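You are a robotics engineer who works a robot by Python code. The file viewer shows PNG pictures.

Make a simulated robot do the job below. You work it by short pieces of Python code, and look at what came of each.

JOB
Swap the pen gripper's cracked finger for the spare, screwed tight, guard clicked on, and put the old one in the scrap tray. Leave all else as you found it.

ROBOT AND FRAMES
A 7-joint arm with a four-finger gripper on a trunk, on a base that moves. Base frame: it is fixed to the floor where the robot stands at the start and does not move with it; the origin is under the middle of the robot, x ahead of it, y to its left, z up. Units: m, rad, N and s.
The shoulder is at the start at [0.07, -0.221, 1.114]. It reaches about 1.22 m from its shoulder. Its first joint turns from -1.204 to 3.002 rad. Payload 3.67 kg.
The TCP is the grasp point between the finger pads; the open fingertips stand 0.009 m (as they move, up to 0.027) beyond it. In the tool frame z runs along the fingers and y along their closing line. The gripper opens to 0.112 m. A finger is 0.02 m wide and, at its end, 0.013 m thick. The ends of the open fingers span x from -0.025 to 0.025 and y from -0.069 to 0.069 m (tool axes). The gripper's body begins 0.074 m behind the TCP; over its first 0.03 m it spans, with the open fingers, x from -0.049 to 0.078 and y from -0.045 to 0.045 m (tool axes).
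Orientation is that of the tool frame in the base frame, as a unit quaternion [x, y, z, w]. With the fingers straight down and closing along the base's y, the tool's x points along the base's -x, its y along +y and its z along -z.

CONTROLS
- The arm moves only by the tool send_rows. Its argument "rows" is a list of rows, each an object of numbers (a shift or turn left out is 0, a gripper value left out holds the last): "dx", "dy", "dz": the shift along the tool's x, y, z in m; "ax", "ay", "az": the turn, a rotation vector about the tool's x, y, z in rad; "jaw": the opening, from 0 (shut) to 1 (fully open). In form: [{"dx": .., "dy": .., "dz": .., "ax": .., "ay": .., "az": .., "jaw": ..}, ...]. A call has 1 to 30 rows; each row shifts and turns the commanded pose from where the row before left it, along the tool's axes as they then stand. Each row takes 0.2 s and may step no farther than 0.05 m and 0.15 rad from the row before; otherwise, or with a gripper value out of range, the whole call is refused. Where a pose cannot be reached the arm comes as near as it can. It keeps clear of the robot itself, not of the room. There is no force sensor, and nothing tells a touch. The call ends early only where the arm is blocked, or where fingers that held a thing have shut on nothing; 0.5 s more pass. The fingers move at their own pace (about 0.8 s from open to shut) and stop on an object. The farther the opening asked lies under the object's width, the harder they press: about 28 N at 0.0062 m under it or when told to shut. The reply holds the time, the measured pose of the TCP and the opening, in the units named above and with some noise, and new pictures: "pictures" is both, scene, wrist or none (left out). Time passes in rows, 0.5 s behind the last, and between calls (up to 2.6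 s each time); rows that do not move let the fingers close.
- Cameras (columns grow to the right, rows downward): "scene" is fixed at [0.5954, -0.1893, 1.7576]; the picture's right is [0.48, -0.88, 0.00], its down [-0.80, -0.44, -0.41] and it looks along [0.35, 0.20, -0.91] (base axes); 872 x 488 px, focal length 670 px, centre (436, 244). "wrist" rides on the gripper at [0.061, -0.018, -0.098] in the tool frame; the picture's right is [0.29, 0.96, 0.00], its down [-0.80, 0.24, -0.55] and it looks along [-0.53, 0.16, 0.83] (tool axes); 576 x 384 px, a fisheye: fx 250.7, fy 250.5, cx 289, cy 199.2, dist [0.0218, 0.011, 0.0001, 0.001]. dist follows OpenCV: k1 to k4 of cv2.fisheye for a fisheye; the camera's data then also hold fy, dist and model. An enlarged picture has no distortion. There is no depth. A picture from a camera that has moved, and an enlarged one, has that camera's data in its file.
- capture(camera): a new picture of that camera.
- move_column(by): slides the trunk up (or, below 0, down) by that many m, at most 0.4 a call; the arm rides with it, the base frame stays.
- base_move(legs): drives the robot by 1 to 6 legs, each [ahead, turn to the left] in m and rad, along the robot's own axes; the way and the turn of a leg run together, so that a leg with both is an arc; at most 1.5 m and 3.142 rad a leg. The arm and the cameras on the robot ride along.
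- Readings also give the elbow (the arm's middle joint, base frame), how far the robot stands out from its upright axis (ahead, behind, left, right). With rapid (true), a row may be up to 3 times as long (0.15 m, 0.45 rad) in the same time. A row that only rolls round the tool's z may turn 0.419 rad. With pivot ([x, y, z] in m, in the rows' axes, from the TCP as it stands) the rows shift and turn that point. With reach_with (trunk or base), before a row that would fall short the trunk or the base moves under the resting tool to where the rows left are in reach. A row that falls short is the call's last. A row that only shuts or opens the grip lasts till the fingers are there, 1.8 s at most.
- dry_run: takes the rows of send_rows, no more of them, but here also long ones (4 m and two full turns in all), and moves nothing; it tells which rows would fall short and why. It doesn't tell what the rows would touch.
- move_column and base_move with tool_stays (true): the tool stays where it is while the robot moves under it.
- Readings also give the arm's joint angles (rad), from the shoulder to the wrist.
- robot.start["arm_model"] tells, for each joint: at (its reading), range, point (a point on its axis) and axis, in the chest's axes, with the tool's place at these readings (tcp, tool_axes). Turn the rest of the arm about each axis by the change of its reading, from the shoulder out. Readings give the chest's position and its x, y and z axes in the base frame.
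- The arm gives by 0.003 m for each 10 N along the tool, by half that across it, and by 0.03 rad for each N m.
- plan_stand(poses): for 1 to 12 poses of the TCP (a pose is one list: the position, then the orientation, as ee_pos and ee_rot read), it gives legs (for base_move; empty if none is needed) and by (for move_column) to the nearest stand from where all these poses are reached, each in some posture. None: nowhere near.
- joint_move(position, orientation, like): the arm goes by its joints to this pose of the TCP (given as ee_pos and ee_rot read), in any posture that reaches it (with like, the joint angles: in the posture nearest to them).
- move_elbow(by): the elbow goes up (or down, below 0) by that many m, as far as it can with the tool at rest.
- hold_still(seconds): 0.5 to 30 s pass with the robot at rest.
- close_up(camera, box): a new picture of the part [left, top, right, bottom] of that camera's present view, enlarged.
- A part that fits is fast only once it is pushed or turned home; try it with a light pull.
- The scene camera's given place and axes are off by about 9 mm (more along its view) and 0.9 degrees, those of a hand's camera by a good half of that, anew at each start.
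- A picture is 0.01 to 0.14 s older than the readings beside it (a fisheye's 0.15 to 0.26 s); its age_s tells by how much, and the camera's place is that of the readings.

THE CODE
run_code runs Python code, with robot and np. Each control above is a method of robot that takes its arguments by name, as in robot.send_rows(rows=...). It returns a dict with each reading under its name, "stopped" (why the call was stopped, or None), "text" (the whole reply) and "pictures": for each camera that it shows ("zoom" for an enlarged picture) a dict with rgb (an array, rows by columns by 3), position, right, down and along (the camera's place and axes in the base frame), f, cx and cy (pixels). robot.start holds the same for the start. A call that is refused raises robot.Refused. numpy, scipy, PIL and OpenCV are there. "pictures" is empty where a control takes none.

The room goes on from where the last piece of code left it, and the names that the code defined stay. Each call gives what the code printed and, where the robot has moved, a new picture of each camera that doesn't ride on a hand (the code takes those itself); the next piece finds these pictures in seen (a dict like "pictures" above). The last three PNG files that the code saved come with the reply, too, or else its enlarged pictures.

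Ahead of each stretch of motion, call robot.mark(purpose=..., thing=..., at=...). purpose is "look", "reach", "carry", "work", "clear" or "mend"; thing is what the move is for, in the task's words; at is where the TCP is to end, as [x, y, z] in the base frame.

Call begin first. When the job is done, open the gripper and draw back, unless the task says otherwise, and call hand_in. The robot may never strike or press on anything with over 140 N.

Request:
begin()

```text
The code runs in /workdir/runs/start0.
time_s: 0.0
ee_pos: [0.632, -0.243, 1.124]
ee_rot: [0.0, 1.0, 0.0, 0.0]
finger_gap: 0.1118
joint angles: [2.899, -0.005, -0.047, 1.986, 0.021, -0.911, -0.058]
elbow: [0.2321, -0.219, 1.6091]
trunk travel left (down, up): [-0.562, 0.278]
robot x, y, heading: [0.0004, 0.0002, -0.003]
stands out: [0.688, 0.28, 0.3, 0.321]
chest position: [-0.0001, 0.0003, 1.1132]
chest axes: [[1.0, 0.0, -0.0001], [0.0, 1.0, 0.0003], [0.0001, -0.0003, 1.0]]
at 0 s; pictures: scene
```

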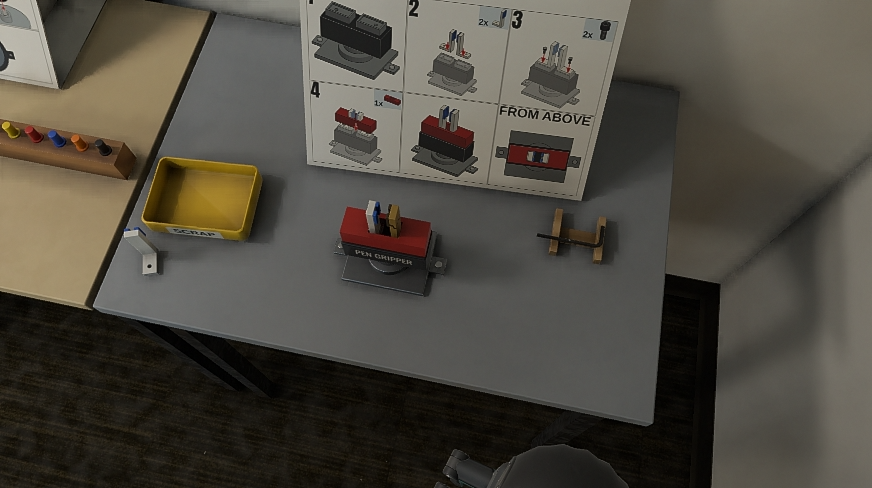

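```python
print(robot.start.keys())
print(robot.start['arm_model'])
from PIL import Image
def save(p,name):
    Image.fromarray(p['rgb']).save(name)
r=robot.close_up(camera='scene',box=[300,0,640,200]); save(r['pictures']['zoom'],'a.png'); print(r['text']); print({k:v for k,v in r['pictures']['zoom'].items() if k!='rgb'})
r=robot.close_up(camera='scene',box=[320,190,465,305]); save(r['pictures']['zoom'],'b.png')
r=robot.close_up(camera='scene',box=[510,190,640,280]); save(r['pictures']['zoom'],'c.png')
```

```text
dict_keys(['stopped', 'text', 'time_s', 'ee_pos', 'ee_rot', 'finger_gap', 'joint angles', 'elbow', 'trunk travel left (down, up)', 'robot x, y, heading', 'stands out', 'chest position', 'chest axes', 'pictures', 'arm_model'])
{'at': [2.89812, -0.00576, -0.04695, 1.98688, 0.02147, -0.91176, -0.05707], 'range': [[-1.15192, 2.96706], [-0.40143, 2.56563], [-2.56563, 2.56563], [0.03491, 2.51327], [-2.86234, 2.86234], [-2.00713, 2.00713], [-3.00197, 3.00197]], 'point': [[0.0699, -0.1359, 0.0001], [0.0699, -0.2212, 0.0002], [0.1074, -0.2202, 0.1516], [0.2306, -0.2197, 0.496], [0.3742, -0.2272, 0.4309], [0.6319, -0.2421, 0.2312], [0.6319, -0.2421, 0.1762]], 'axis': [[0.0, -1.0, 0.0003], [0.9706, -0.0001, -0.2409], [0.2409, 0.0061, 0.9705], [0.0442, 0.9989, -0.0172], [0.7895, -0.0455, -0.6121], [-0.0573, -0.9984, 0.0003], [0.0004, -0.0003, -1.0]], 'slides': [False, False, False, False, False, False, False], 'tcp': [0.632, -0.2421, 0.0097], 'tool_axes': [[-1.0, 0.0002, -0.0004], [0.0002, 1.0, -0.0003], [0.0004, -0.0003, -1.0]]}
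2.44 times; it has an f, cx and cy of its own
{'position': array([ 0.5954, -0.1893,  1.7576]), 'right': array([ 0.483 , -0.8756,  0.    ]), 'down': array([-0.8005, -0.4415, -0.4053]), 'along': array([ 0.3549,  0.1958, -0.9142]), 'f': 1635.7, 'cx': 353.0, 'cy': 595.4, 'age_s': 0.07}
at 0 s; pictures: a.png, b.png, c.png
```

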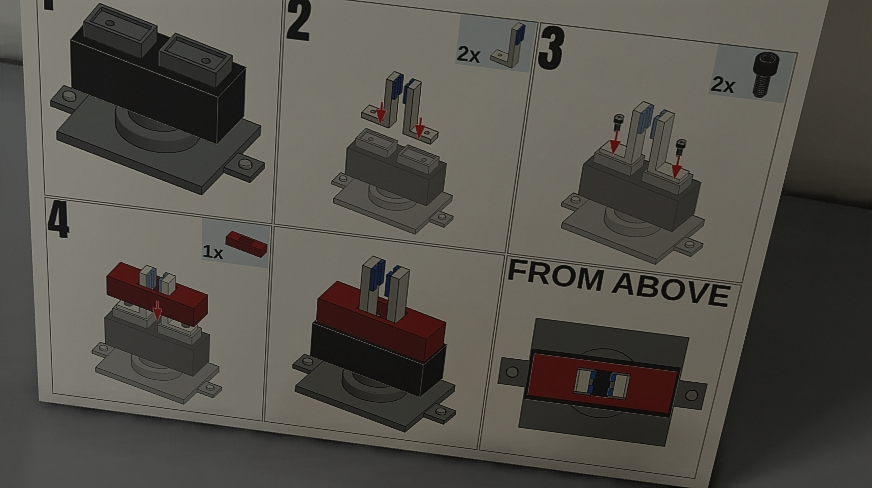

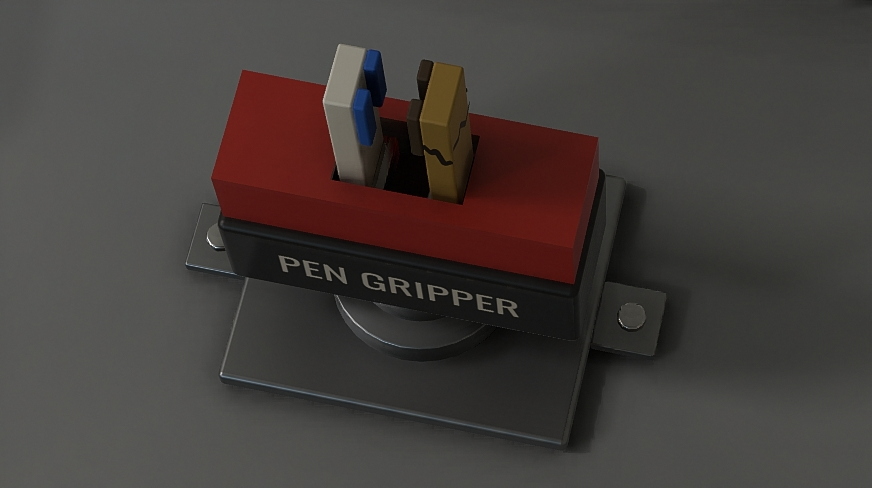

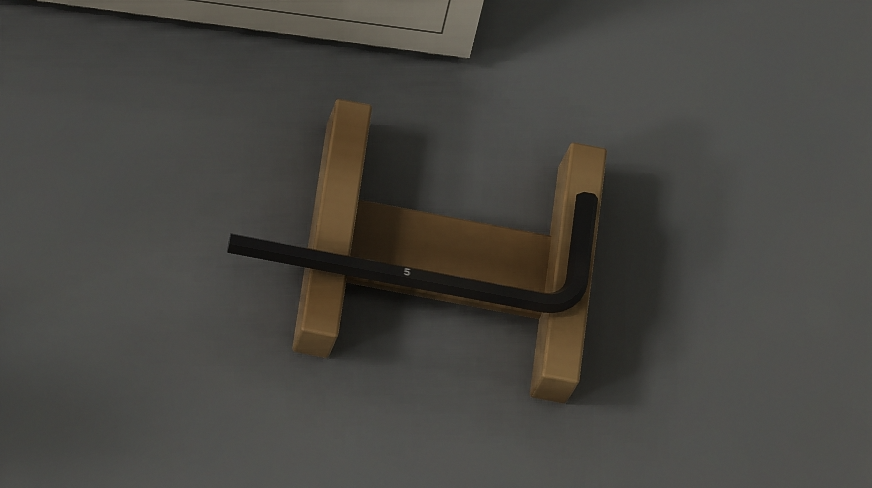

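```python
r=robot.close_up(camera='scene',box=[90,210,210,290]); save(r['pictures']['zoom'],'a.png')
r=robot.close_up(camera='scene',box=[400,0,620,115]); save(r['pictures']['zoom'],'b.png')
r=robot.capture(camera='wrist'); save(r['pictures']['wrist'],'c.png');print({k:v for k,v in r['pictures']['wrist'].items() if k!='rgb'}); print(r['text'])
```

```text
{'position': array([ 0.5708, -0.2615,  1.2203]), 'right': array([-2.87e-01,  9.58e-01, -2.00e-04]), 'down': array([0.7972, 0.239 , 0.5545]), 'along': array([ 0.5312,  0.159 , -0.8322]), 'f': 250.7, 'cx': 289.0, 'cy': 199.2, 'fy': 250.5, 'dist': array([0.0218, 0.011 , 0.0001, 0.001 ]), 'model': 'fisheye', 'age_s': 0.233}
taken
at 0 s; pictures: a.png, b.png, c.png
```

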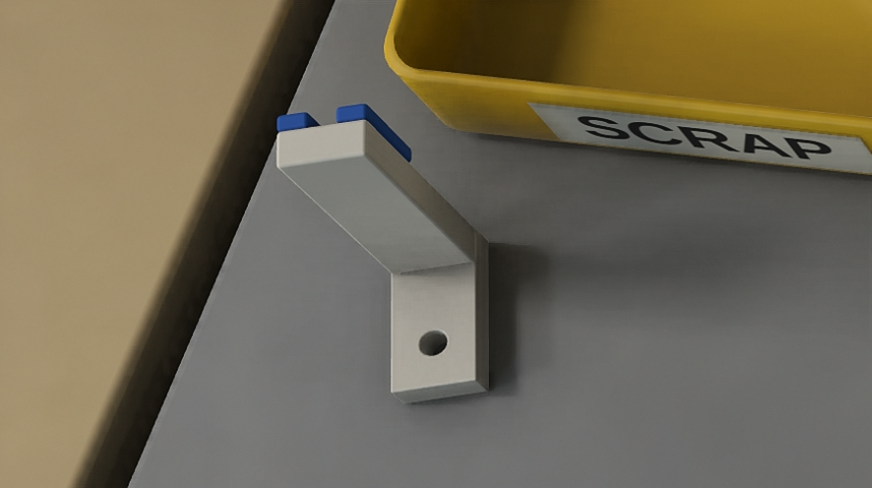

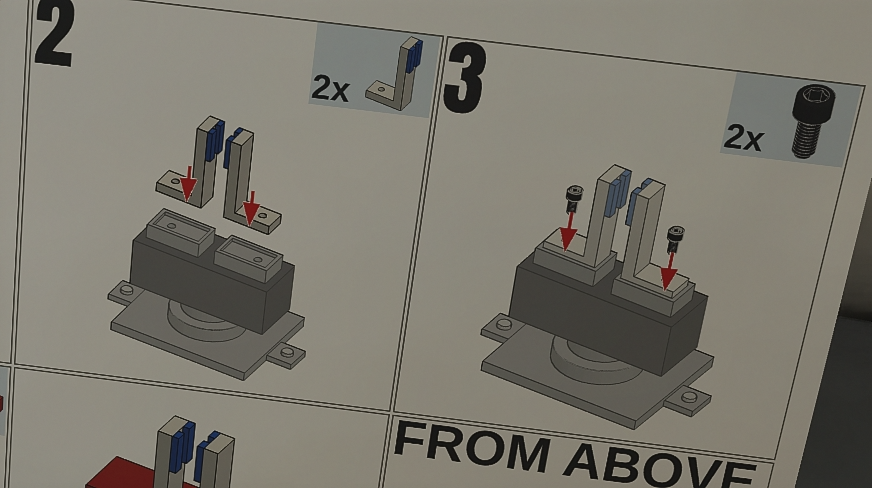

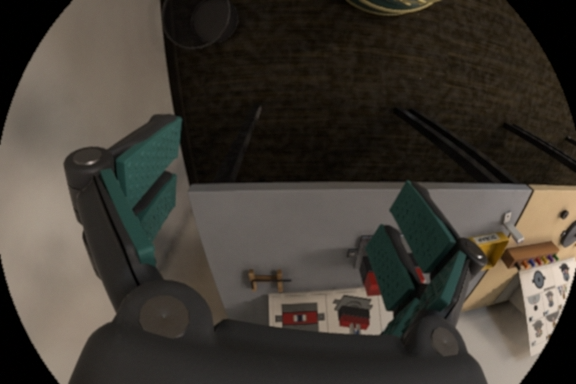

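```python
import cv2, pickle
from scipy.spatial.transform import Rotation as R
np.set_printoptions(precision=4,suppress=True,linewidth=150)
P={}
def gain(im,g=None):
    if g is None:
        g=min(3.0,235/max(1,np.percentile(im,99.5)))
    return np.clip(im.astype(float)*g,0,255).astype(np.uint8)
def zoom(cam,box,name,g=None):
    r=robot.close_up(camera=cam,box=[float(b) for b in box]); p=r['pictures']['zoom']; P[name]=p
    p['cam']=cam
    Image.fromarray(gain(p['rgb'],g)).save(name+'.png'); return p
def cap(cam,name,g=None):
    r=robot.capture(camera=cam); p=r['pictures'][cam]; P[name]=p; p['cam']=cam
    Image.fromarray(gain(p['rgb'],g)).save(name+'.png'); return p
def axes(p):
    A=np.array([p['right'],p['down'],p['along']]).T
    U,S,Vt=np.linalg.svd(A); return U@Vt
def ray(p,u,v):
    if p.get('model')=='fisheye':
        K=np.array([[p['f'],0,p['cx']],[0,p['fy'],p['cy']],[0,0,1.]])
        x,y=cv2.fisheye.undistortPoints(np.array([[[u,v]]],float),K,np.array(p['dist']))[0,0]
    else:
        x=(u-p['cx'])/p['f']; y=(v-p['cy'])/p.get('fy',p['f'])
    d=axes(p)@np.array([x,y,1.]); return np.array(p['position']),d/np.linalg.norm(d)
def proj(p,X):
    c=axes(p).T@(np.array(X)-p['position'])
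    if p.get('model')=='fisheye':
        K=np.array([[p['f'],0,p['cx']],[0,p['fy'],p['cy']],[0,0,1.]])
        return cv2.fisheye.distortPoints(np.array([[c[:2]/c[2]]]),K,np.array(p['dist']))[0,0]
    return np.array([p['cx']+p['f']*c[0]/c[2],p['cy']+p.get('fy',p['f'])*c[1]/c[2]])
def onz(p,u,v,z):
    o,d=ray(p,u,v); return o+d*(z-o[2])/d[2]
def tri(obs):
    A=np.zeros((3,3));b=np.zeros(3);rs=[ray(*o) for o in obs]
    for o,d in rs:
        M=np.eye(3)-np.outer(d,d);A+=M;b+=M@o
    X=np.linalg.solve(A,b)
    return X,np.array([np.linalg.norm(np.cross(X-o,d)) for o,d in rs])
p=zoom('wrist',[225,250,321,314],'w0key'); print({k:v for k,v in p.items() if k!='rgb'},p['rgb'].shape)
p=zoom('wrist',[470,180,566,270],'w0spare'); print({k:v for k,v in p.items() if k!='rgb'},p['rgb'].shape)
p=zoom('wrist',[330,170,510,340],'w0grip'); print({k:v for k,v in p.items() if k!='rgb'},p['rgb'].shape)
```

```text
{'position': array([ 0.5708, -0.2615,  1.2203]), 'right': array([-0.287 ,  0.958 , -0.0002]), 'down': array([0.7972, 0.239 , 0.5545]), 'along': array([ 0.5312,  0.159 , -0.8322]), 'f': 1381.3, 'cx': 385.9, 'cy': -200.4, 'age_s': 0.233, 'cam': 'wrist'} (576, 576, 3)
{'position': array([ 0.5708, -0.2615,  1.2203]), 'right': array([-0.287 ,  0.958 , -0.0002]), 'down': array([0.7972, 0.239 , 0.5545]), 'along': array([ 0.5312,  0.159 , -0.8322]), 'f': 573.9, 'cx': -496.4, 'cy': 186.4, 'age_s': 0.233, 'cam': 'wrist'} (576, 576, 3)
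{'position': array([ 0.5708, -0.2615,  1.2203]), 'right': array([-0.287 ,  0.958 , -0.0002]), 'down': array([0.7972, 0.239 , 0.5545]), 'along': array([ 0.5312,  0.159 , -0.8322]), 'f': 489.4, 'cx': -81.3, 'cy': 116.2, 'age_s': 0.233, 'cam': 'wrist'} (576, 576, 3)
at 0 s; pictures: w0key.png, w0spare.png, w0grip.png
```

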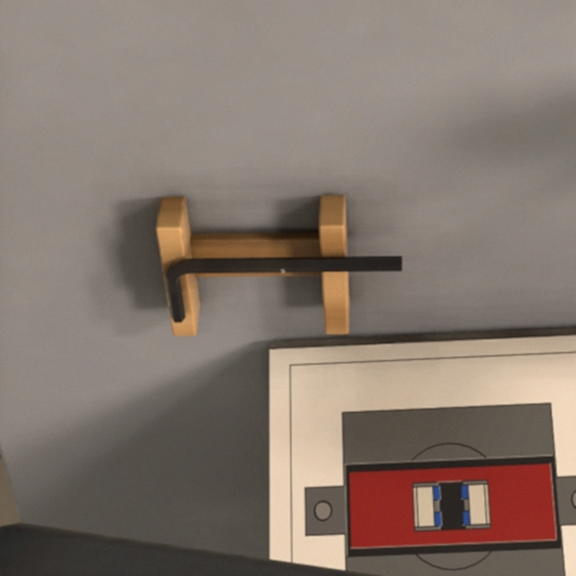

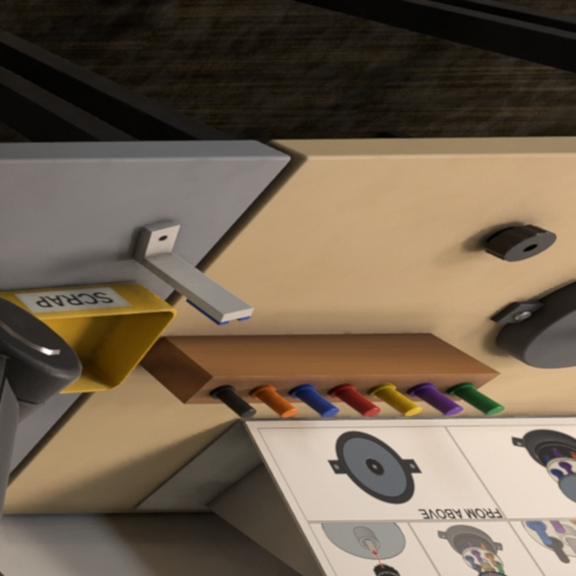

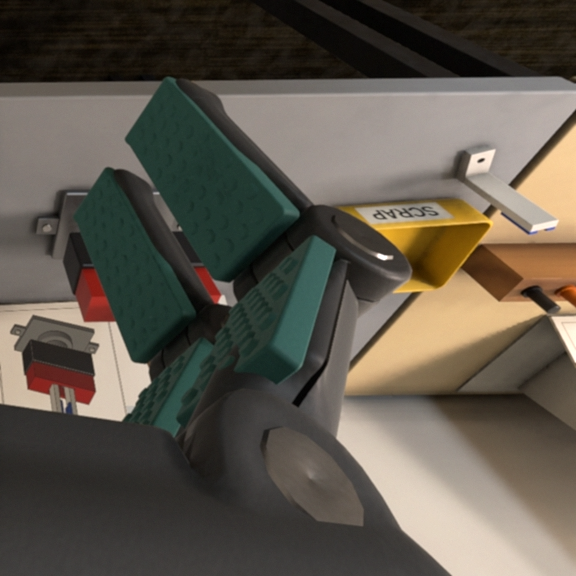

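```python
zoom('scene',[320,190,465,305],'s0grip'); zoom('scene',[510,190,640,280],'s0key'); zoom('scene',[90,210,210,290],'s0spare')
P['s0']=robot.start['pictures']['scene']
print(tri([(P['s0key'],229,244),(P['w0key'],402,263)]))
print(tri([(P['s0key'],587,194),(P['w0key'],179,321)]))
print(tri([(P['s0key'],470,57),(P['w0key'],269,349)]))
print(tri([(P['s0spare'],433,343),(P['w0spare'],163,238)]))
print(tri([(P['s0'],92,307),(P['w0spare'],291,156)]))
print(tri([(P['s0grip'],631,316),(P['w0grip'],46,227)]))
```

```text
(array([ 1.0354, -0.1172,  0.8436]), array([0.0019, 0.0019]))
(array([ 1.0965, -0.1988,  0.8463]), array([0.0008, 0.0008]))
(array([ 1.1302, -0.1519,  0.8286]), array([0.0012, 0.0012]))
(array([0.7101, 0.3622, 0.8386]), array([0.0062, 0.0062]))
(array([0.6201, 0.3991, 0.8302]), array([0.0063, 0.0063]))
(array([ 0.9265, -0.0073,  0.8283]), array([0.0032, 0.0032]))
at 0 s; pictures: s0grip.png, s0key.png, s0spare.png
```

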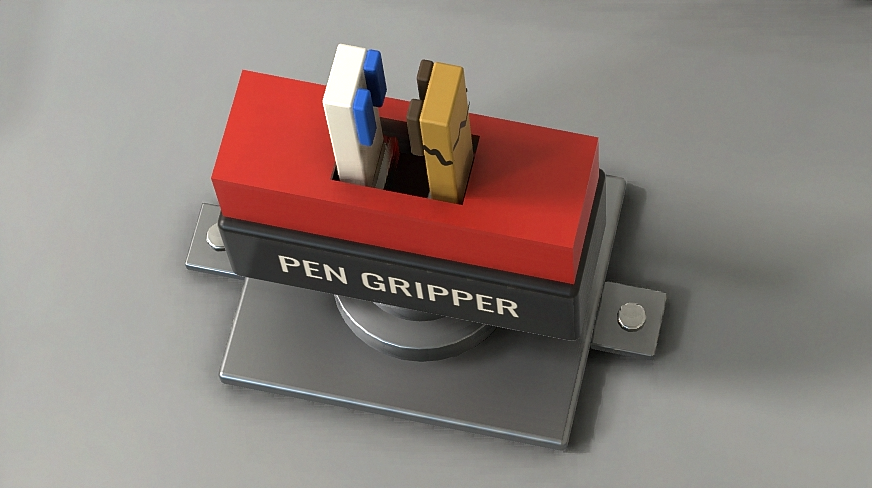

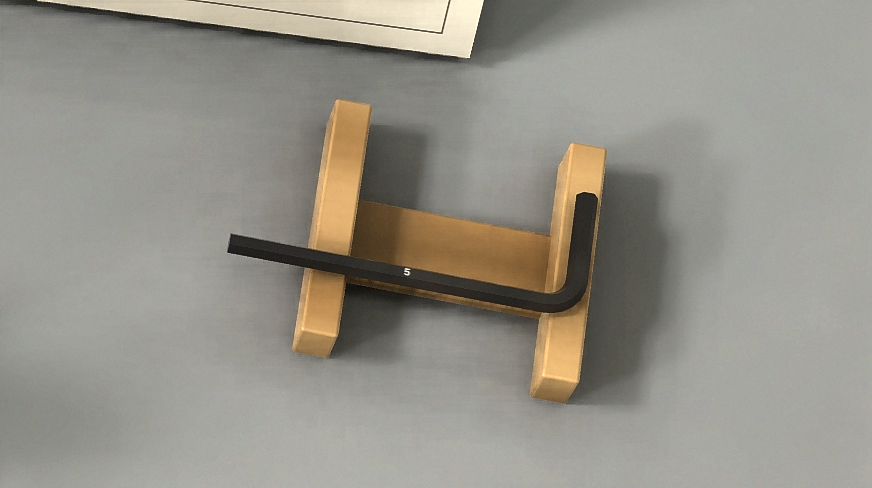

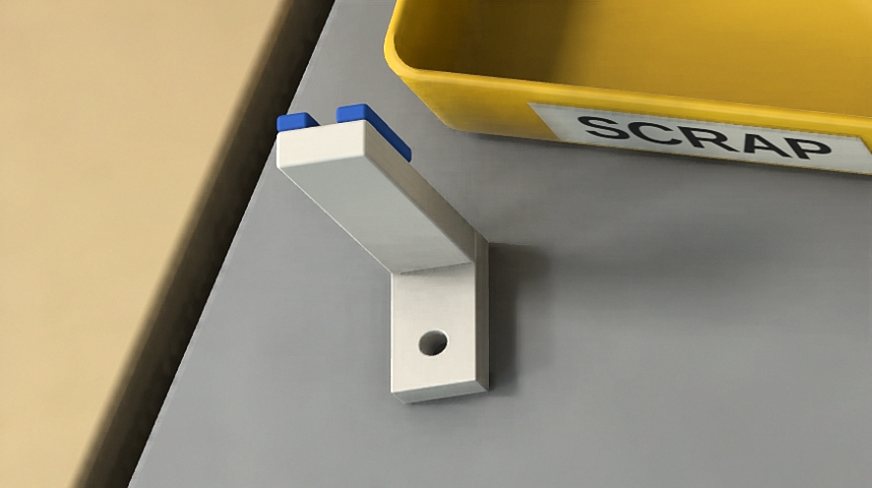

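```python
zt=0.822
for n,uv in dict(FL=(92,307),FR=(653,422),BR=(680,92),BL=(216,13),postL=(307,164),postR=(583,200)).items(): print(n,onz(P['s0'],*uv,zt))
print('plate',[onz(P['s0grip'],*uv,zt+.006) for uv in [(221,376),(567,441),(625,178)]])
for z in (0.89,0.90,0.91,0.92):
    c=np.array([onz(P['s0grip'],*uv,z) for uv in [(211,179),(573,247),(598,137),(243,70)]]);print(z,c.mean(0),np.linalg.norm(c[0]-c[1]),np.linalg.norm(c[1]-c[2]),np.degrees(np.arctan2(*(c[1]-c[0])[[1,0]])))
print('bolts',onz(P['s0grip'],631,316,zt+.006),onz(P['s0grip'],219,236,zt+.006))
print('tray',[onz(P['s0'],*uv,zt+.04) for uv in [(142,220),(246,232),(262,167),(160,157)]])
print(robot.start['text'])
p=zoom('wrist',[50,100,220,300],'w0f1')
p=zoom('scene',[300,70,420,180],'s0p4')
p=zoom('scene',[300,0,420,85],'s0p1')
```

```text
FL [0.6267 0.4037 0.822 ]
FR [ 0.8689 -0.3769  0.822 ]
BR [ 1.4057 -0.2153  0.822 ]
BL [1.1658 0.5781 0.822 ]
postL [0.9817 0.2613 0.822 ]
postR [ 1.1365 -0.1548  0.822 ]
plate [array([0.8397, 0.1049, 0.828 ]), array([ 0.8771, -0.0127,  0.828 ]), array([0.9747, 0.0181, 0.828 ])]
0.89 [0.9203 0.0728 0.89  ] 0.12441196877794461 0.041429902201436816 -72.68432019030907
0.9 [0.9165 0.0698 0.9   ] 0.1229779903457414 0.040952379123965245 -72.68432019030911
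0.91 [0.9128 0.0668 0.91  ] 0.12154401191353825 0.0404748560464937 -72.68432019030915
0.92 [0.909  0.0638 0.92  ] 0.12011003348133512 0.03999733296902204 -72.6843201903091
bolts [ 0.9287 -0.0096  0.828 ] [0.8847 0.134  0.828 ]
tray [array([0.7664, 0.4036, 0.862 ]), array([0.8248, 0.2569, 0.862 ]), array([0.9272, 0.2997, 0.862 ]), array([0.8656, 0.4485, 0.862 ])]
time_s: 0.0
ee_pos: [0.632, -0.243, 1.124]
ee_rot: [0.0, 1.0, 0.0, 0.0]
finger_gap: 0.1118
joint angles: [2.899, -0.005, -0.047, 1.986, 0.021, -0.911, -0.058]
elbow: [0.2321, -0.219, 1.6091]
trunk travel left (down, up): [-0.562, 0.278]
robot x, y, heading: [0.0004, 0.0002, -0.003]
stands out: [0.688, 0.28, 0.3, 0.321]
chest position: [-0.0001, 0.0003, 1.1132]
chest axes: [[1.0, 0.0, -0.0001], [0.0, 1.0, 0.0003], [0.0001, -0.0003, 1.0]]
at 0 s; pictures: w0f1.png, s0p4.png, s0p1.png
```

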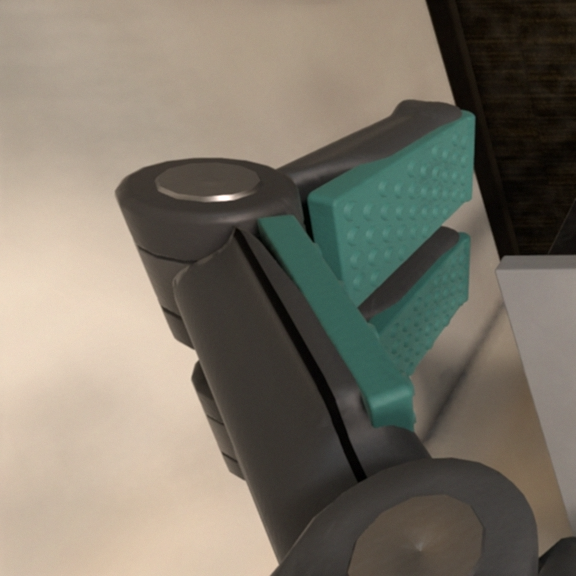

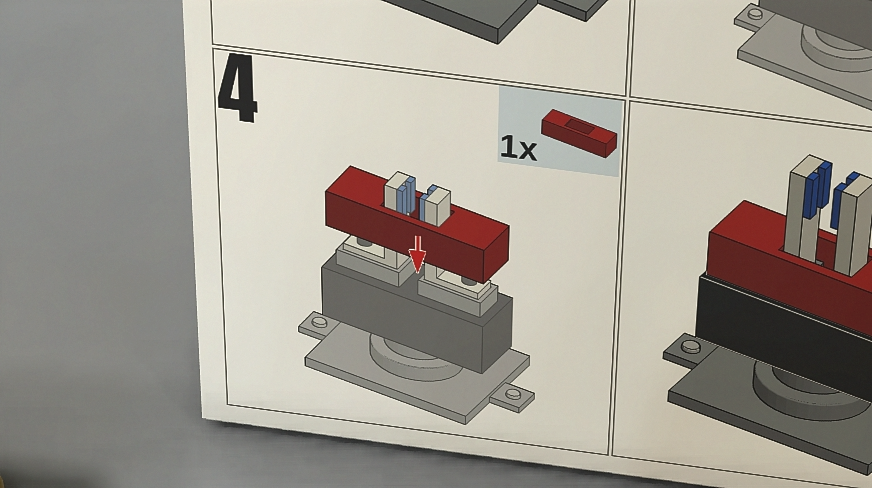

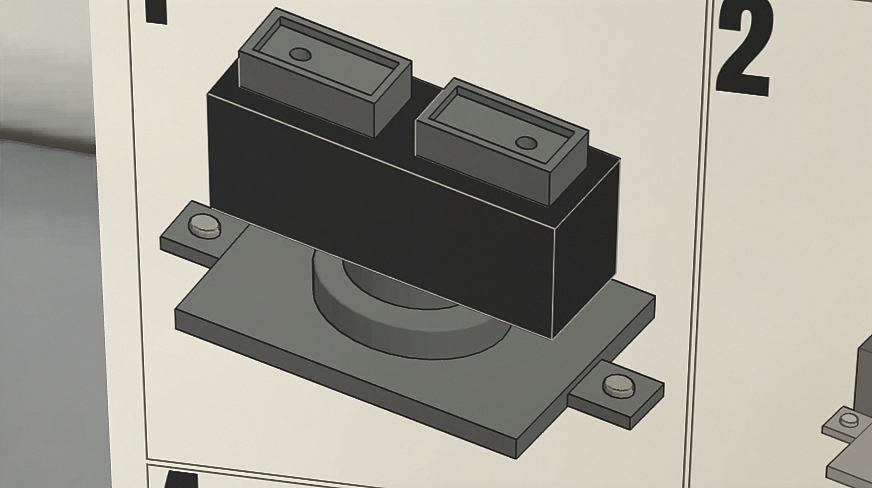

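```python
P['w0']=cap('wrist','w0',1.5)
print(onz(P['w0'],390,14,0.0),onz(P['w0'],200,25,0.0))
zoom('wrist',[300,0,480,90],'w0floor',3)
am=robot.start['arm_model']
q0=np.array(am['at']);QR=np.array(am['range']);JP=np.array(am['point']);JA=np.array(am['axis']);JA/=np.linalg.norm(JA,axis=1)[:,None]
T0=np.array(am['tcp']);R0=np.array(am['tool_axes']).T
def fk(q,full=False):
    Rm=np.eye(3);t=np.zeros(3);pts=[];ax=[]
    for i in range(7):
        pts.append(Rm@JP[i]+t);ax.append(Rm@JA[i])
        Ri=cv2.Rodrigues(JA[i]*(q[i]-q0[i]))[0]
        t=t+Rm@(JP[i]-Ri@JP[i]);Rm=Rm@Ri
    if full: return Rm@T0+t,Rm@R0,np.array(pts),np.array(ax)
    return Rm@T0+t,Rm@R0
print(fk(robot.start['joint angles']))
print(robot.start['ee_pos'],robot.start['ee_rot'],type(robot.start['ee_pos']))
print([m for m in dir(robot) if not m.startswith('_')])
```

```text
[0.2336 0.1228 0.    ] [ 0.5444 -0.6969  0.    ]
(array([ 0.6326, -0.2423,  0.0105]), array([[-1.    , -0.0008,  0.0029],
       [-0.0008,  1.    , -0.    ],
       [-0.0029, -0.    , -1.    ]]))
[0.632, -0.243, 1.124] [0.0, 1.0, 0.0, 0.0] <class 'list'>
['Refused', 'start']
at 0 s; pictures: w0.png, w0floor.png
```

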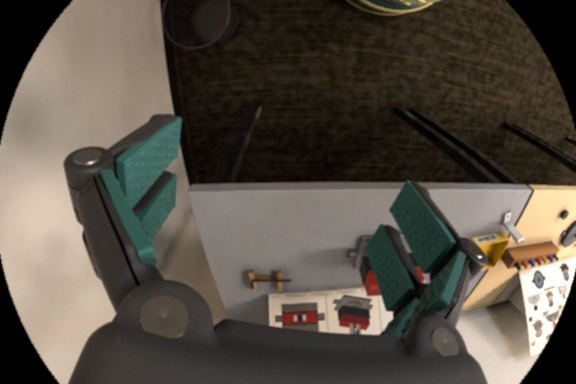

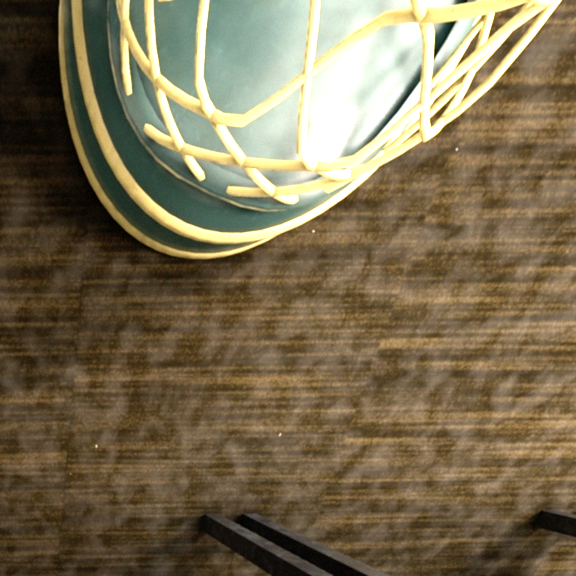

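```python
TH=np.radians(17.3);U=np.array([np.cos(TH),np.sin(TH),0]);V=np.array([-np.sin(TH),np.cos(TH),0]);Z=np.array([0,0,1.])
def Rz(a): return R.from_rotvec([0,0,a]).as_matrix()
def Rv(v): return R.from_rotvec(v).as_matrix()
def down(az):  # tool x at azimuth az (deg)
    a=np.radians(az);x=np.array([np.cos(a),np.sin(a),0]);z=-Z;return np.array([x,np.cross(z,x),z]).T
def ik(p,Rt,q,chest,Rc,it=60):
    p=Rc.T@(p-chest);Rt=Rc.T@Rt;q=np.array(q,float)
    for _ in range(it):
        t,Rm,pts,ax=fk(q,True)
        e=np.r_[p-t,R.from_matrix(Rt@Rm.T).as_rotvec()]
        if np.linalg.norm(e)<1e-5:break
        J=np.vstack([np.cross(ax,t-pts).T,ax.T])
        dq=J.T@np.linalg.solve(J@J.T+1e-4*np.eye(6),e);dq*=min(1,0.3/np.abs(dq).max())
        q=np.clip(q+dq,QR[:,0],QR[:,1])
    return q,np.linalg.norm(e)
def tilt(Rm,deg): return Rm@Rv([0,np.radians(deg),0])  # z leans toward +x
G=np.array([0.907,0.062,0.93]);S=G-0.04*V
poses={'guard':(G,down(107.3)),'key':(np.array([1.05,-0.17,0.86]),tilt(down(107.3),40)),
 'insL':(S+[0,0,.05],tilt(down(107.3),-50)),'insFL':(S+[0,0,.05],tilt(down(150),-50)),'insF':(S+[0,0,.05],tilt(down(197.3),-50)),
 'top':(S+[0,0,.08],down(107.3)),'spare':(np.array([0.71,0.37,0.87]),down(35)),'tray':(np.array([0.85,0.35,0.93]),down(107.3))}
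for st in [(0.15,0.02,17.3),(0.2,0.06,30),(0.106,0.106,45),(0.17,0.1,35)]:
    Rc=Rz(np.radians(st[2]));ch=np.array([st[0],st[1],1.113]);q=q0.copy();print(st,'shoulder',ch+Rc@JP[1])
    for n,(p,Rt) in poses.items():
        q,e=ik(p,Rt,q,ch,Rc);pts=fk(q,True)[2];el=ch+Rc@pts[3];wr=ch+Rc@pts[5]
        print('  ',n,np.round(q,2),round(e,4),'elbow',np.round(el,2),'px',np.round(proj(P['s0'],wr)),np.round(proj(P['s0'],(el+wr)/2)))
```

```text
(0.15, 0.02, 17.3) shoulder [ 0.2825 -0.1704  1.1132]
   guard [ 2.46 -0.37 -0.26  1.83  0.66 -0.79  1.1 ] 0.0 elbow [0.55 0.1  1.47] px [371. 136.] [207. 186.]
   key [ 2.17  0.41 -0.24  1.36  0.64 -1.2   0.73] 0.0 elbow [ 0.74 -0.25  1.35] px [716. 202.] [690. 258.]
   insL [ 2.47 -0.4  -0.02  1.78 -0.65 -0.97  2.24] 0.0 elbow [0.54 0.12 1.46] px [261. 131.] [122. 183.]
   insFL [ 2.61 -0.4  -0.    2.1  -1.49 -0.42  2.5 ] 0.0 elbow [0.48 0.11 1.51] px [268. 229.] [ 91. 276.]
   insF [ 2.64  0.19  0.1   2.26 -2.86 -0.51  2.73] 0.0 elbow [ 0.58 -0.18  1.54] px [372. 300.] [372. 363.]
   top [ 2.22 -0.4  -0.92  1.95 -1.87  1.23  3.  ] 0.5074 elbow [0.61 0.12 1.39] px [607. 240.] [373. 239.]
   spare [ 2.56 -0.4   0.33  1.79  0.42 -0.63  3.  ] 0.1517 elbow [0.5  0.12 1.49] px [ 91. 147.] [-30. 209.]
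   tray [ 2.38 -0.24  0.39  1.53 -0.15 -0.82  2.12] 0.0 elbow [0.6  0.07 1.45] px [124.  69.] [ 79. 127.]
(0.2, 0.06, 30) shoulder [ 0.3711 -0.0966  1.1132]
   guard [ 2.55 -0.18 -0.42  2.1   0.66 -0.64  0.97] 0.0 elbow [0.6  0.13 1.52] px [371. 136.] [204. 132.]
   key [ 2.43  0.66 -0.52  1.58  0.55 -1.12  0.62] 0.0 elbow [ 0.78 -0.24  1.39] px [716. 202.] [703. 227.]
   insL [ 2.5  -0.4  -0.3   2.08 -0.55 -0.74  2.19] 0.0005 elbow [0.55 0.23 1.48] px [261. 131.] [ 69. 143.]
   insFL [ 2.51 -0.4  -0.46  2.37  0.01  0.11  1.17] 0.2701 elbow [0.55 0.22 1.48] px [329. 244.] [111. 222.]
   insF [ 2.59 -0.26 -0.52  2.49 -0.56  0.79  0.71] 0.0 elbow [0.57 0.15 1.53] px [372. 300.] [168. 260.]
   top [ 2.78  0.15 -0.26  2.07 -0.07 -0.68  1.55] 0.0 elbow [ 0.6  -0.07  1.58] px [404.  97.] [325. 141.]
   spare [ 2.61 -0.4   0.23  2.06  0.52 -0.5   3.  ] 0.0284 elbow [0.5  0.22 1.5 ] px [ 57. 178.] [-103.  193.]
   tray [ 2.51 -0.08  0.23  1.86 -0.11 -0.65  2.11] 0.0 elbow [0.63 0.11 1.51] px [124.  69.] [55. 77.]
(0.106, 0.106, 45) shoulder [ 0.3118 -0.001   1.1132]
   guard [ 2.51  0.13 -0.75  2.01  0.56 -0.66  0.89] 0.0 elbow [0.6  0.16 1.51] px [371. 136.] [189. 126.]
   key [ 2.58  0.95 -0.83  1.29  0.47 -1.3   0.66] 0.0 elbow [ 0.74 -0.19  1.34] px [716. 202.] [658. 245.]
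   insL [ 2.02 -0.4  -1.1   2.04  0.39 -0.56  1.23] 0.0037 elbow [0.51 0.44 1.31] px [262. 131.] [ 14. 162.]
   insFL [ 2.4  -0.2  -0.8   2.31  0.19  0.24  0.75] 0.0 elbow [0.52 0.31 1.48] px [268. 229.] [ 11. 205.]
   insF [ 2.74  0.24 -0.83  2.37 -0.63  0.65  0.4 ] 0.0 elbow [0.57 0.05 1.56] px [372. 300.] [224. 281.]
   top [ 2.77  0.27 -0.72  1.96  0.08 -0.73  1.24] 0.0 elbow [0.57 0.03 1.56] px [404.  97.] [251. 134.]
   spare [ 2.47 -0.37 -0.29  2.14  0.92 -0.6   2.48] 0.0 elbow [0.42 0.36 1.48] px [ 52. 183.] [-194.  209.]
   tray [ 2.5  -0.04 -0.3   1.9   0.34 -0.66  1.56] 0.0 elbow [0.55 0.25 1.51] px [124.  69.] [-48.  85.]
(0.17, 0.1, 35) shoulder [ 0.3541 -0.0411  1.1132]
   guard [ 2.54 -0.05 -0.56  2.1   0.61 -0.62  0.91] 0.0 elbow [0.61 0.15 1.52] px [371. 136.] [197. 121.]
   key [ 2.48  0.78 -0.64  1.48  0.5  -1.19  0.62] 0.0 elbow [ 0.77 -0.22  1.38] px [716. 202.] [682. 231.]
   insL [ 2.39 -0.4  -0.57  2.1  -0.38 -0.59  1.97] 0.0103 elbow [0.54 0.31 1.45] px [264. 132.] [ 38. 137.]
   insFL [ 2.43 -0.4  -0.64  2.38 -0.05  0.2   1.11] 0.0923 elbow [0.53 0.31 1.46] px [292. 237.] [ 43. 211.]
   insF [ 2.55 -0.12 -0.72  2.46 -0.68  0.85  0.7 ] 0.0 elbow [0.59 0.17 1.53] px [372. 300.] [166. 241.]
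   top [ 2.84  0.3  -0.39  2.05 -0.24 -0.71  1.6 ] 0.0 elbow [ 0.6  -0.08  1.57] px [404.  97.] [332. 151.]
   spare [ 2.58 -0.37  0.06  2.14  0.64 -0.48  2.82] 0.0 elbow [0.48 0.28 1.5 ] px [ 52. 183.] [-144.  192.]
   tray [ 2.54 -0.03  0.05  1.92 -0.   -0.62  1.94] 0.0 elbow [0.61 0.16 1.52] px [124.  69.] [18. 73.]
at 0 s; pictures: none, as the robot has not moved
```

```python
robot.mark(purpose='reach',thing='guard of the pen gripper',at=[0.771,0.23,1.124])
last=robot.base_move(legs=[[0.13,0.62]]);print(last['text'])
cap('wrist','w1',1.4)
```

```text
time_s: 2.4
ee_pos: [0.7753, 0.2156, 1.1236]
ee_rot: [-0.309, 0.951, 0.001, 0.0]
finger_gap: 0.1118
joint angles: [2.899, -0.005, -0.047, 1.986, 0.021, -0.913, -0.058]
elbow: [0.4412, -0.0018, 1.611]
trunk travel left (down, up): [-0.562, 0.278]
robot x, y, heading: [0.1185, 0.0388, 0.63]
stands out: [0.689, 0.28, 0.3, 0.32]
chest position: [0.1219, 0.0399, 1.1139]
chest axes: [[0.8091, 0.5876, -0.0005], [-0.5876, 0.8091, -0.0001], [0.0004, 0.0003, 1.0]]
at 2 s; pictures: scene, w1.png
```

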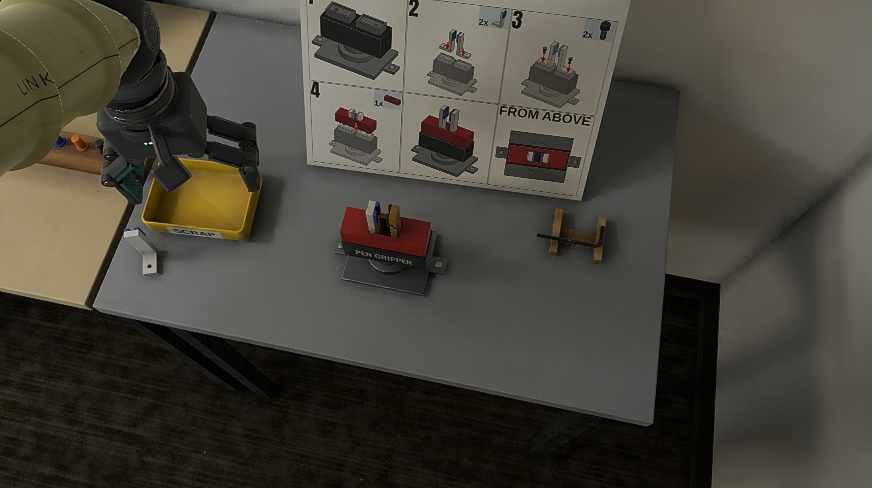

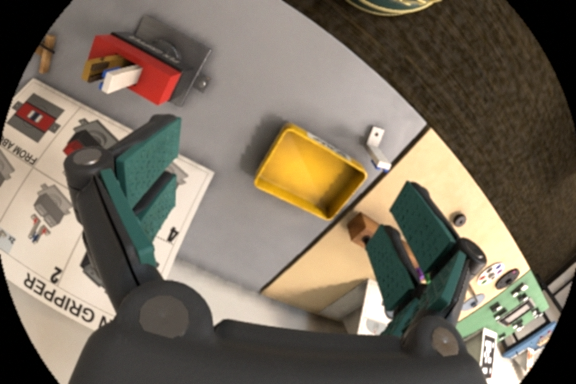

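```python
for k in P:
    if k.startswith('w0'): P[k]['st']=robot.start
zoom('wrist',[75,5,220,120],'w1grip');zoom('wrist',[345,110,435,190],'w1spare');zoom('scene',[60,40,290,220],'s1hand')
for k in P:
    if k.startswith('w1'): P[k]['st']=last
r=robot.capture(camera='wrist');print(r.keys(),r['pictures']['wrist']['position'],P['w1grip']['position'],P['w1spare']['position'])
```

```text
dict_keys(['stopped', 'text', 'taken', 'pictures']) [0.7373 0.1646 1.2209] [0.7373 0.1646 1.2209] [0.7373 0.1646 1.2209]
at 2 s; pictures: w1grip.png, w1spare.png, s1hand.png
```

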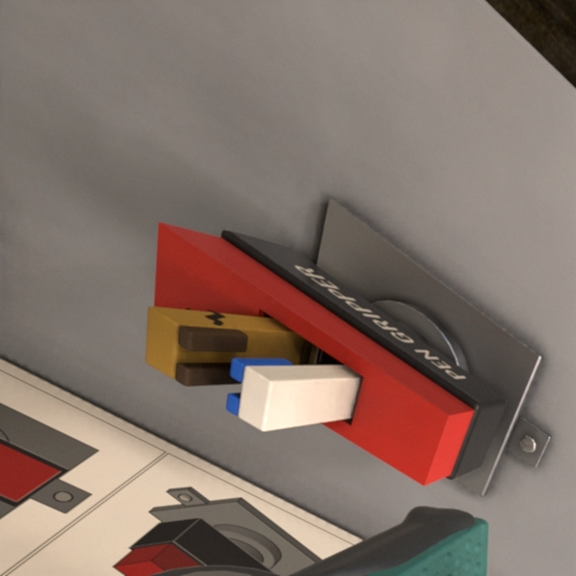

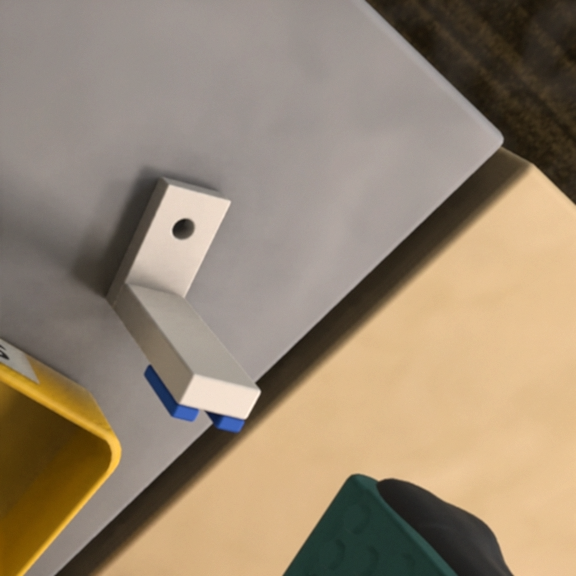

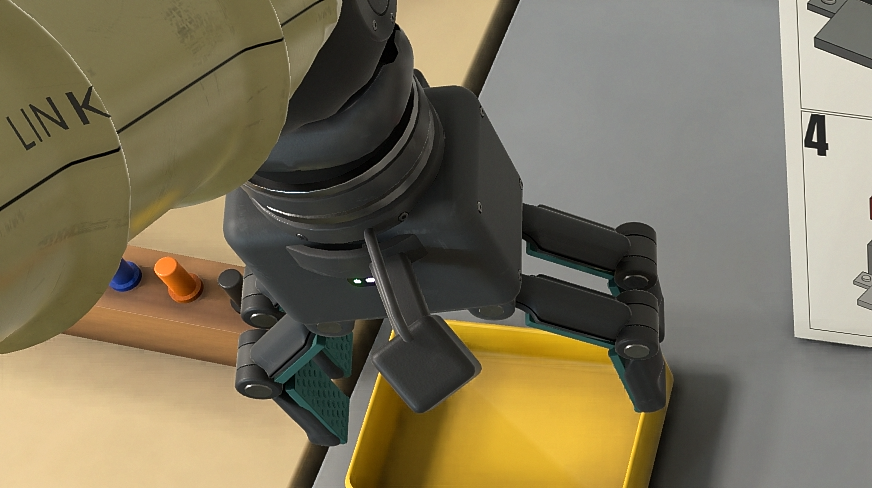

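```python
from scipy.optimize import least_squares
P['s0']['cam']='scene'
OBS={}
def ob(pic,**kw):
    for k,v in kw.items(): OBS.setdefault(k,{})[pic]=v
ob('s0key',keytip=(229,244),keyshort=(587,194),postR=(470,57))
ob('w0key',keytip=(402,263),keyshort=(179,321),postR=(269,349))
ob('s0spare',sphole=(433,343),spf1=(391,392),spf2=(476,379),spt1=(279,167),spt2=(365,155),spt3=(365,120))
ob('w0spare',sphole=(163,238),spf1=(180,224),spf2=(153,230),spt1=(252,308),spt2=(222,315),tabFL=(291,156))
ob('w1spare',sphole=(183.5,228.5),spf1=(231,201),spf2=(168,183),spt1=(260,391),spt2=(194,375),spt3=(180,404),tabFL=(504,141))
ob('s0',tabFL=(92,307),postL=(307,164))
ob('w1',postL=(214,172))
ob('s0grip',boltR=(631,316),gFL=(211,179),gFR=(573,247),gBL=(243,70),plFL=(221,376),plFR=(567,441),boltL=(220,236),tabL=(187,265),wf=(325,103),yf=(448,125))
ob('w0grip',boltR=(46,227),plFR=(62,196))
ob('w1grip',gFL=(447,413),gFR=(159,223),gBL=(424,485),plFL=(542,357),plFR=(329,201),boltL=(529,444),tabL=(550,436),wf=(274,374),yf=(148,307))
CAL={'scene':np.zeros(6),'wrist':np.zeros(6)}
def corr(p,c=None,e=None):
    c=CAL[p['cam']] if c is None else c
    A=axes(p);pos=p['position']+A@c[:3];A=A@cv2.Rodrigues(c[3:6].copy())[0]
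    if e is not None:
        pos=pos+e[:3];A=cv2.Rodrigues(e[3:6].copy())[0]@A
    q=dict(p);q.update(position=pos,right=A[:,0],down=A[:,1],along=A[:,2]);return q
def C(n): return corr(P[n])
def stn(n): return tuple(np.round(P[n]['position'],4))
PTS={}
def ba(verbose=True):
    names=[k for k in OBS if len({stn(n) for n in OBS[k]})>1]
    sts=sorted({stn(n) for k in names for n in OBS[k] if P[n]['cam']=='wrist'})
    X0=np.array([tri([(C(n),*uv) for n,uv in OBS[k].items()])[0] for k in names])
    L=[]
    for i,k in enumerate(names):
        for n,uv in OBS[k].items():
            p=P[n];A=axes(p);d=A.T@ray(p,*uv)[1];d2=A.T@ray(p,uv[0]+1,uv[1]+1)[1]
            L.append((i,p['cam']=='wrist',sts.index(stn(n)) if p['cam']=='wrist' else -1,A,p['position'],d,np.linalg.norm(d2-d)*1.0,k,n))
    ii=np.array([l[0] for l in L]);w=np.array([l[1] for l in L]).astype(int);si=np.array([l[2] for l in L]);A=np.array([l[3] for l in L]);pos=np.array([l[4] for l in L]);D=np.array([l[5] for l in L]);sg=np.array([l[6] for l in L])
    ns=len(sts)
    def f(x):
        c=x[:12].reshape(2,6);e=np.vstack([x[12:12+6*ns].reshape(ns,6),np.zeros(6)]);X=x[12+6*ns:].reshape(-1,3)
        o=pos+np.einsum('nij,nj->ni',A,c[w,:3])+e[si,:3]
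        d=R.from_rotvec(e[si,3:]).apply(np.einsum('nij,nj->ni',A,R.from_rotvec(c[w,3:]).apply(D)))
        v=X[ii]-o;v/=np.linalg.norm(v,axis=1)[:,None]
        return np.r_[((v-d)/sg[:,None]).ravel(),c[0]/[.005,.005,.008,.009,.009,.009],c[1]/[.003,.003,.004,.005,.005,.005],(e[:-1]/[.0004,.0004,.0004,.0015,.0015,.0015]).ravel()]
    s=least_squares(f,np.r_[CAL['scene'],CAL['wrist'],np.zeros(6*ns),X0.ravel()],x_scale=1e-3,loss='soft_l1',f_scale=2)
    x=s.x;CAL['scene']=x[:6];CAL['wrist']=x[6:12];X=x[12+6*ns:].reshape(-1,3)
    sd=np.sqrt(np.diag(np.linalg.inv(s.jac.T@s.jac)))
    for k,v in zip(names,X):PTS[k]=v
    global EST;EST={s_:x[12+6*i:18+6*i] for i,s_ in enumerate(sts)}
    r=np.linalg.norm(f(x)[:3*len(L)].reshape(-1,3),axis=1)
    print(CAL,'sd',sd[:12]);print('rms',np.sqrt((r**2).mean()),[(l[7],l[8],round(a,1)) for l,a in zip(L,r) if a>2])
    if verbose:
        for i,k in enumerate(names):print(k,X[i],sd[12+6*ns+3*i:15+6*ns+3*i])
ba()
```

```text
{'scene': array([-0.0014, -0.0013, -0.0012, -0.0113, -0.0025, -0.0056]), 'wrist': array([-0.0011, -0.0015, -0.001 , -0.0101,  0.0036,  0.0011])} sd [0.004  0.0038 0.0039 0.005  0.0044 0.0039 0.0026 0.0025 0.0036 0.0044 0.0036 0.0036]
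rms 0.8607023337161431 [('wf', 's0grip', np.float64(3.2)), ('wf', 'w1grip', np.float64(2.2))]
keytip [ 1.0146 -0.1214  0.8661] [0.0053 0.0034 0.0051]
keyshort [ 1.0742 -0.1996  0.8681] [0.0058 0.0037 0.0053]
postR [ 1.1057 -0.1543  0.8521] [0.006  0.0037 0.0055]
sphole [0.7015 0.3472 0.8545] [0.0034 0.0031 0.0051]
spf1 [0.6869 0.3483 0.8538] [0.0033 0.003  0.0051]
spf2 [0.6992 0.3325 0.8541] [0.0034 0.003  0.0051]
spt1 [0.7108 0.3671 0.9181] [0.0033 0.0031 0.0049]
spt2 [0.7226 0.3521 0.9182] [0.0033 0.0031 0.0049]
spt3 [0.7293 0.3577 0.9181] [0.0034 0.0037 0.0057]
tabFL [0.6143 0.3853 0.8437] [0.0031 0.0031 0.0053]
postL [0.9518 0.239  0.8604] [0.0067 0.0051 0.0108]
boltR [ 0.9093 -0.016   0.8514] [0.0047 0.0031 0.0056]
gFL [0.8502 0.1006 0.9541] [0.0038 0.0028 0.0041]
gFR [ 0.8855 -0.0086  0.9534] [0.004  0.0029 0.004 ]
gBL [0.8874 0.1126 0.9527] [0.0039 0.0029 0.0041]
plFL [0.8216 0.0944 0.853 ] [0.004  0.0029 0.0045]
plFR [ 0.8585 -0.0201  0.855 ] [0.0042 0.003  0.0043]
boltL [0.8646 0.1217 0.8549] [0.0042 0.003  0.0046]
tabL [0.8506 0.1267 0.8523] [0.0041 0.003  0.0047]
wf [0.8699 0.0662 1.0042] [0.0038 0.0028 0.0039]
yf [0.8829 0.0311 1.0055] [0.0038 0.0029 0.0038]
at 2 s; pictures: none, as the robot has not moved
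```

```python
from scipy.spatial.transform import Slerp
from scipy.ndimage import gaussian_filter1d
def meas(r=None):
    r=r or last;return np.array(r['ee_pos']),R.from_quat(r['ee_rot']).as_matrix()
CMD={'p':meas()[0],'R':meas()[1],'j':1.0}
def mkrows(poses,piv=None):
    p,Rm=CMD['p'].copy(),CMD['R'].copy();rows=[]
    for (p2,R2,j) in poses:
        d=Rm.T@(p2-p) if piv is None else Rm.T@((p2+R2@piv)-(p+Rm@piv))
        a=R.from_matrix(Rm.T@R2).as_rotvec()
        row={k:float(v) for k,v in zip(['dx','dy','dz','ax','ay','az'],np.r_[d,a]) if abs(v)>1e-7}
        if j is not None: row['jaw']=float(np.clip(j,0,1))
        if not row: row={'dx':0.0}
        rows.append(row);p,Rm=p2,R2
    return rows
def path(wps,v=0.04,w=0.135,blend=0.5,jaw=None,jspan=(0,0.8),piv=np.zeros(3)):
    ps=[CMD['p']+CMD['R']@piv];Rs=[CMD['R']]
    for p,Rm in wps:
        Rm=Rs[-1] if Rm is None else Rm;ps.append(np.array(p,float)+Rm@piv);Rs.append(Rm)
    ps=np.array(ps);Q=R.from_matrix(np.array(Rs))
    c=[max(np.linalg.norm(ps[i+1]-ps[i])/v,(Q[i].inv()*Q[i+1]).magnitude()/w,1e-3) for i in range(len(ps)-1)]
    t=np.r_[0,np.cumsum(c)];N=600;tt=np.linspace(0,t[-1],N);tt[-1]=t[-1]
    q=Slerp(t,Q)(tt).as_quat()
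    for i in range(1,N):
        if q[i]@q[i-1]<0:q[i]*=-1
    X=np.c_[np.array([np.interp(tt,t,ps[:,k]) for k in range(3)]).T,q]
    if len(wps)>1 and blend>0:
        Xp=np.vstack([2*X[0]-X[:0:-1],X,2*X[-1]-X[-2::-1]]);X=gaussian_filter1d(Xp,min(blend/t[-1]*N,N/8),axis=0)[N-1:2*N-1]
    n=int(np.ceil(t[-1]+(0.9 if t[-1]>1 else 0)));ws=np.ones(n)
    if n>2: ws[0]=0.6;ws[-1]=0.5
    s=np.cumsum(ws)/ws.sum();out=[]
    for a in s:
        x=np.array([np.interp(a*(N-1),np.arange(N),X[:,k]) for k in range(7)])
        j=None if jaw is None or a<jspan[0] else CMD['j']+(jaw-CMD['j'])*np.clip((a-jspan[0])/(jspan[1]-jspan[0]),0,1)
        out.append((x[:3]-R.from_quat(x[3:]).as_matrix()@piv,R.from_quat(x[3:]).as_matrix(),j))
    return out
LOG=[]
def run(poses,piv=None,quiet=False,**kw):
    global last
    for i in range(0,len(poses),30):
        ch=poses[i:i+30]
        if piv is not None: kw['pivot']=[float(a) for a in piv]
        last=robot.send_rows(rows=mkrows(ch,piv),**kw)
        CMD['p'],CMD['R']=ch[-1][0].copy(),ch[-1][1].copy()
        js=[c[2] for c in ch if c[2] is not None]
        if js:CMD['j']=js[-1]
        LOG.append((dict(CMD),{k:v for k,v in last.items() if k!='pictures'}))
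        if last['stopped']:print('STOPPED',last['text']);break
    if not quiet: rep()
    return last
def rep():
    p,Rm=meas();print('t',last['time_s'],'pos',p,'err mm',np.round((p-CMD['p'])*1e3,1),'rot err deg',np.round(np.degrees(R.from_matrix(Rm@CMD['R'].T).as_rotvec()),2),'gap',last['finger_gap'],'q',np.round(last['joint angles'],2),'chest z',last['chest position'][2])
def go(wps,**kw): return run(path(wps,**kw))
def dry(wps,**kw): print(robot.dry_run(rows=mkrows(path(wps,**kw))[:30])['text'])
def grip(j): return run([(CMD['p'],CMD['R'],j)])
def mark(pu,th,at): robot.mark(purpose=pu,thing=th,at=[float(a) for a in at])
Gc=(PTS['gFR']+PTS['gBL'])/2
tgt=np.r_[Gc[:2],1.06]
dry([(tgt,down(107.8))])
mark('reach','guard',tgt)
go([(tgt,down(107.8))],jaw=0.66)
cap('wrist','w2',1.4)
```

```text
every row is in reach
t 5.9 pos [0.8869 0.0487 1.0594] err mm [ 0.5 -3.3 -0.6] rot err deg [-0.07 -0.09 -0.14] gap 0.0735 q [ 2.64 -0.16 -0.61  1.96  0.52 -0.91  1.05] chest z 1.1136
at 6 s; pictures: scene, w2.png
```

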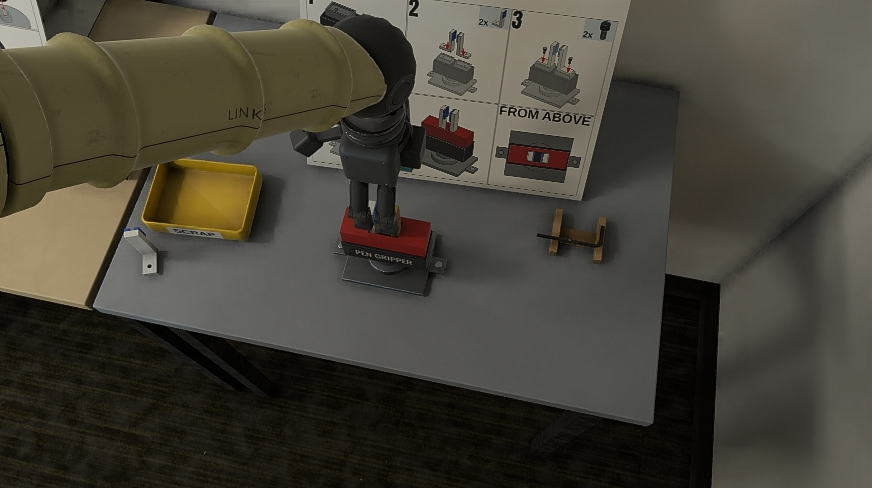

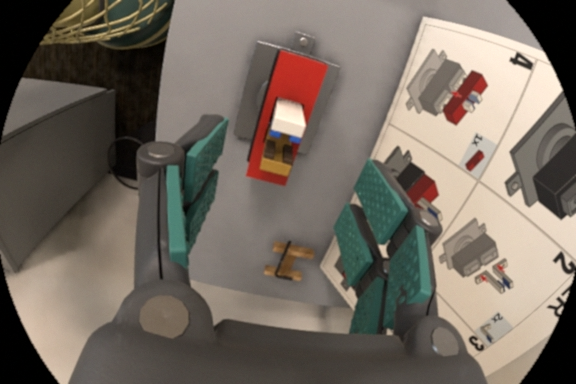

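```python
zoom('wrist',[210,25,370,195],'w2grip');zoom('wrist',[250,225,330,295],'w2key');zoom('wrist',[370,10,560,380],'w2post')
```

```text
at 6 s; pictures: w2grip.png, w2key.png, w2post.png
```

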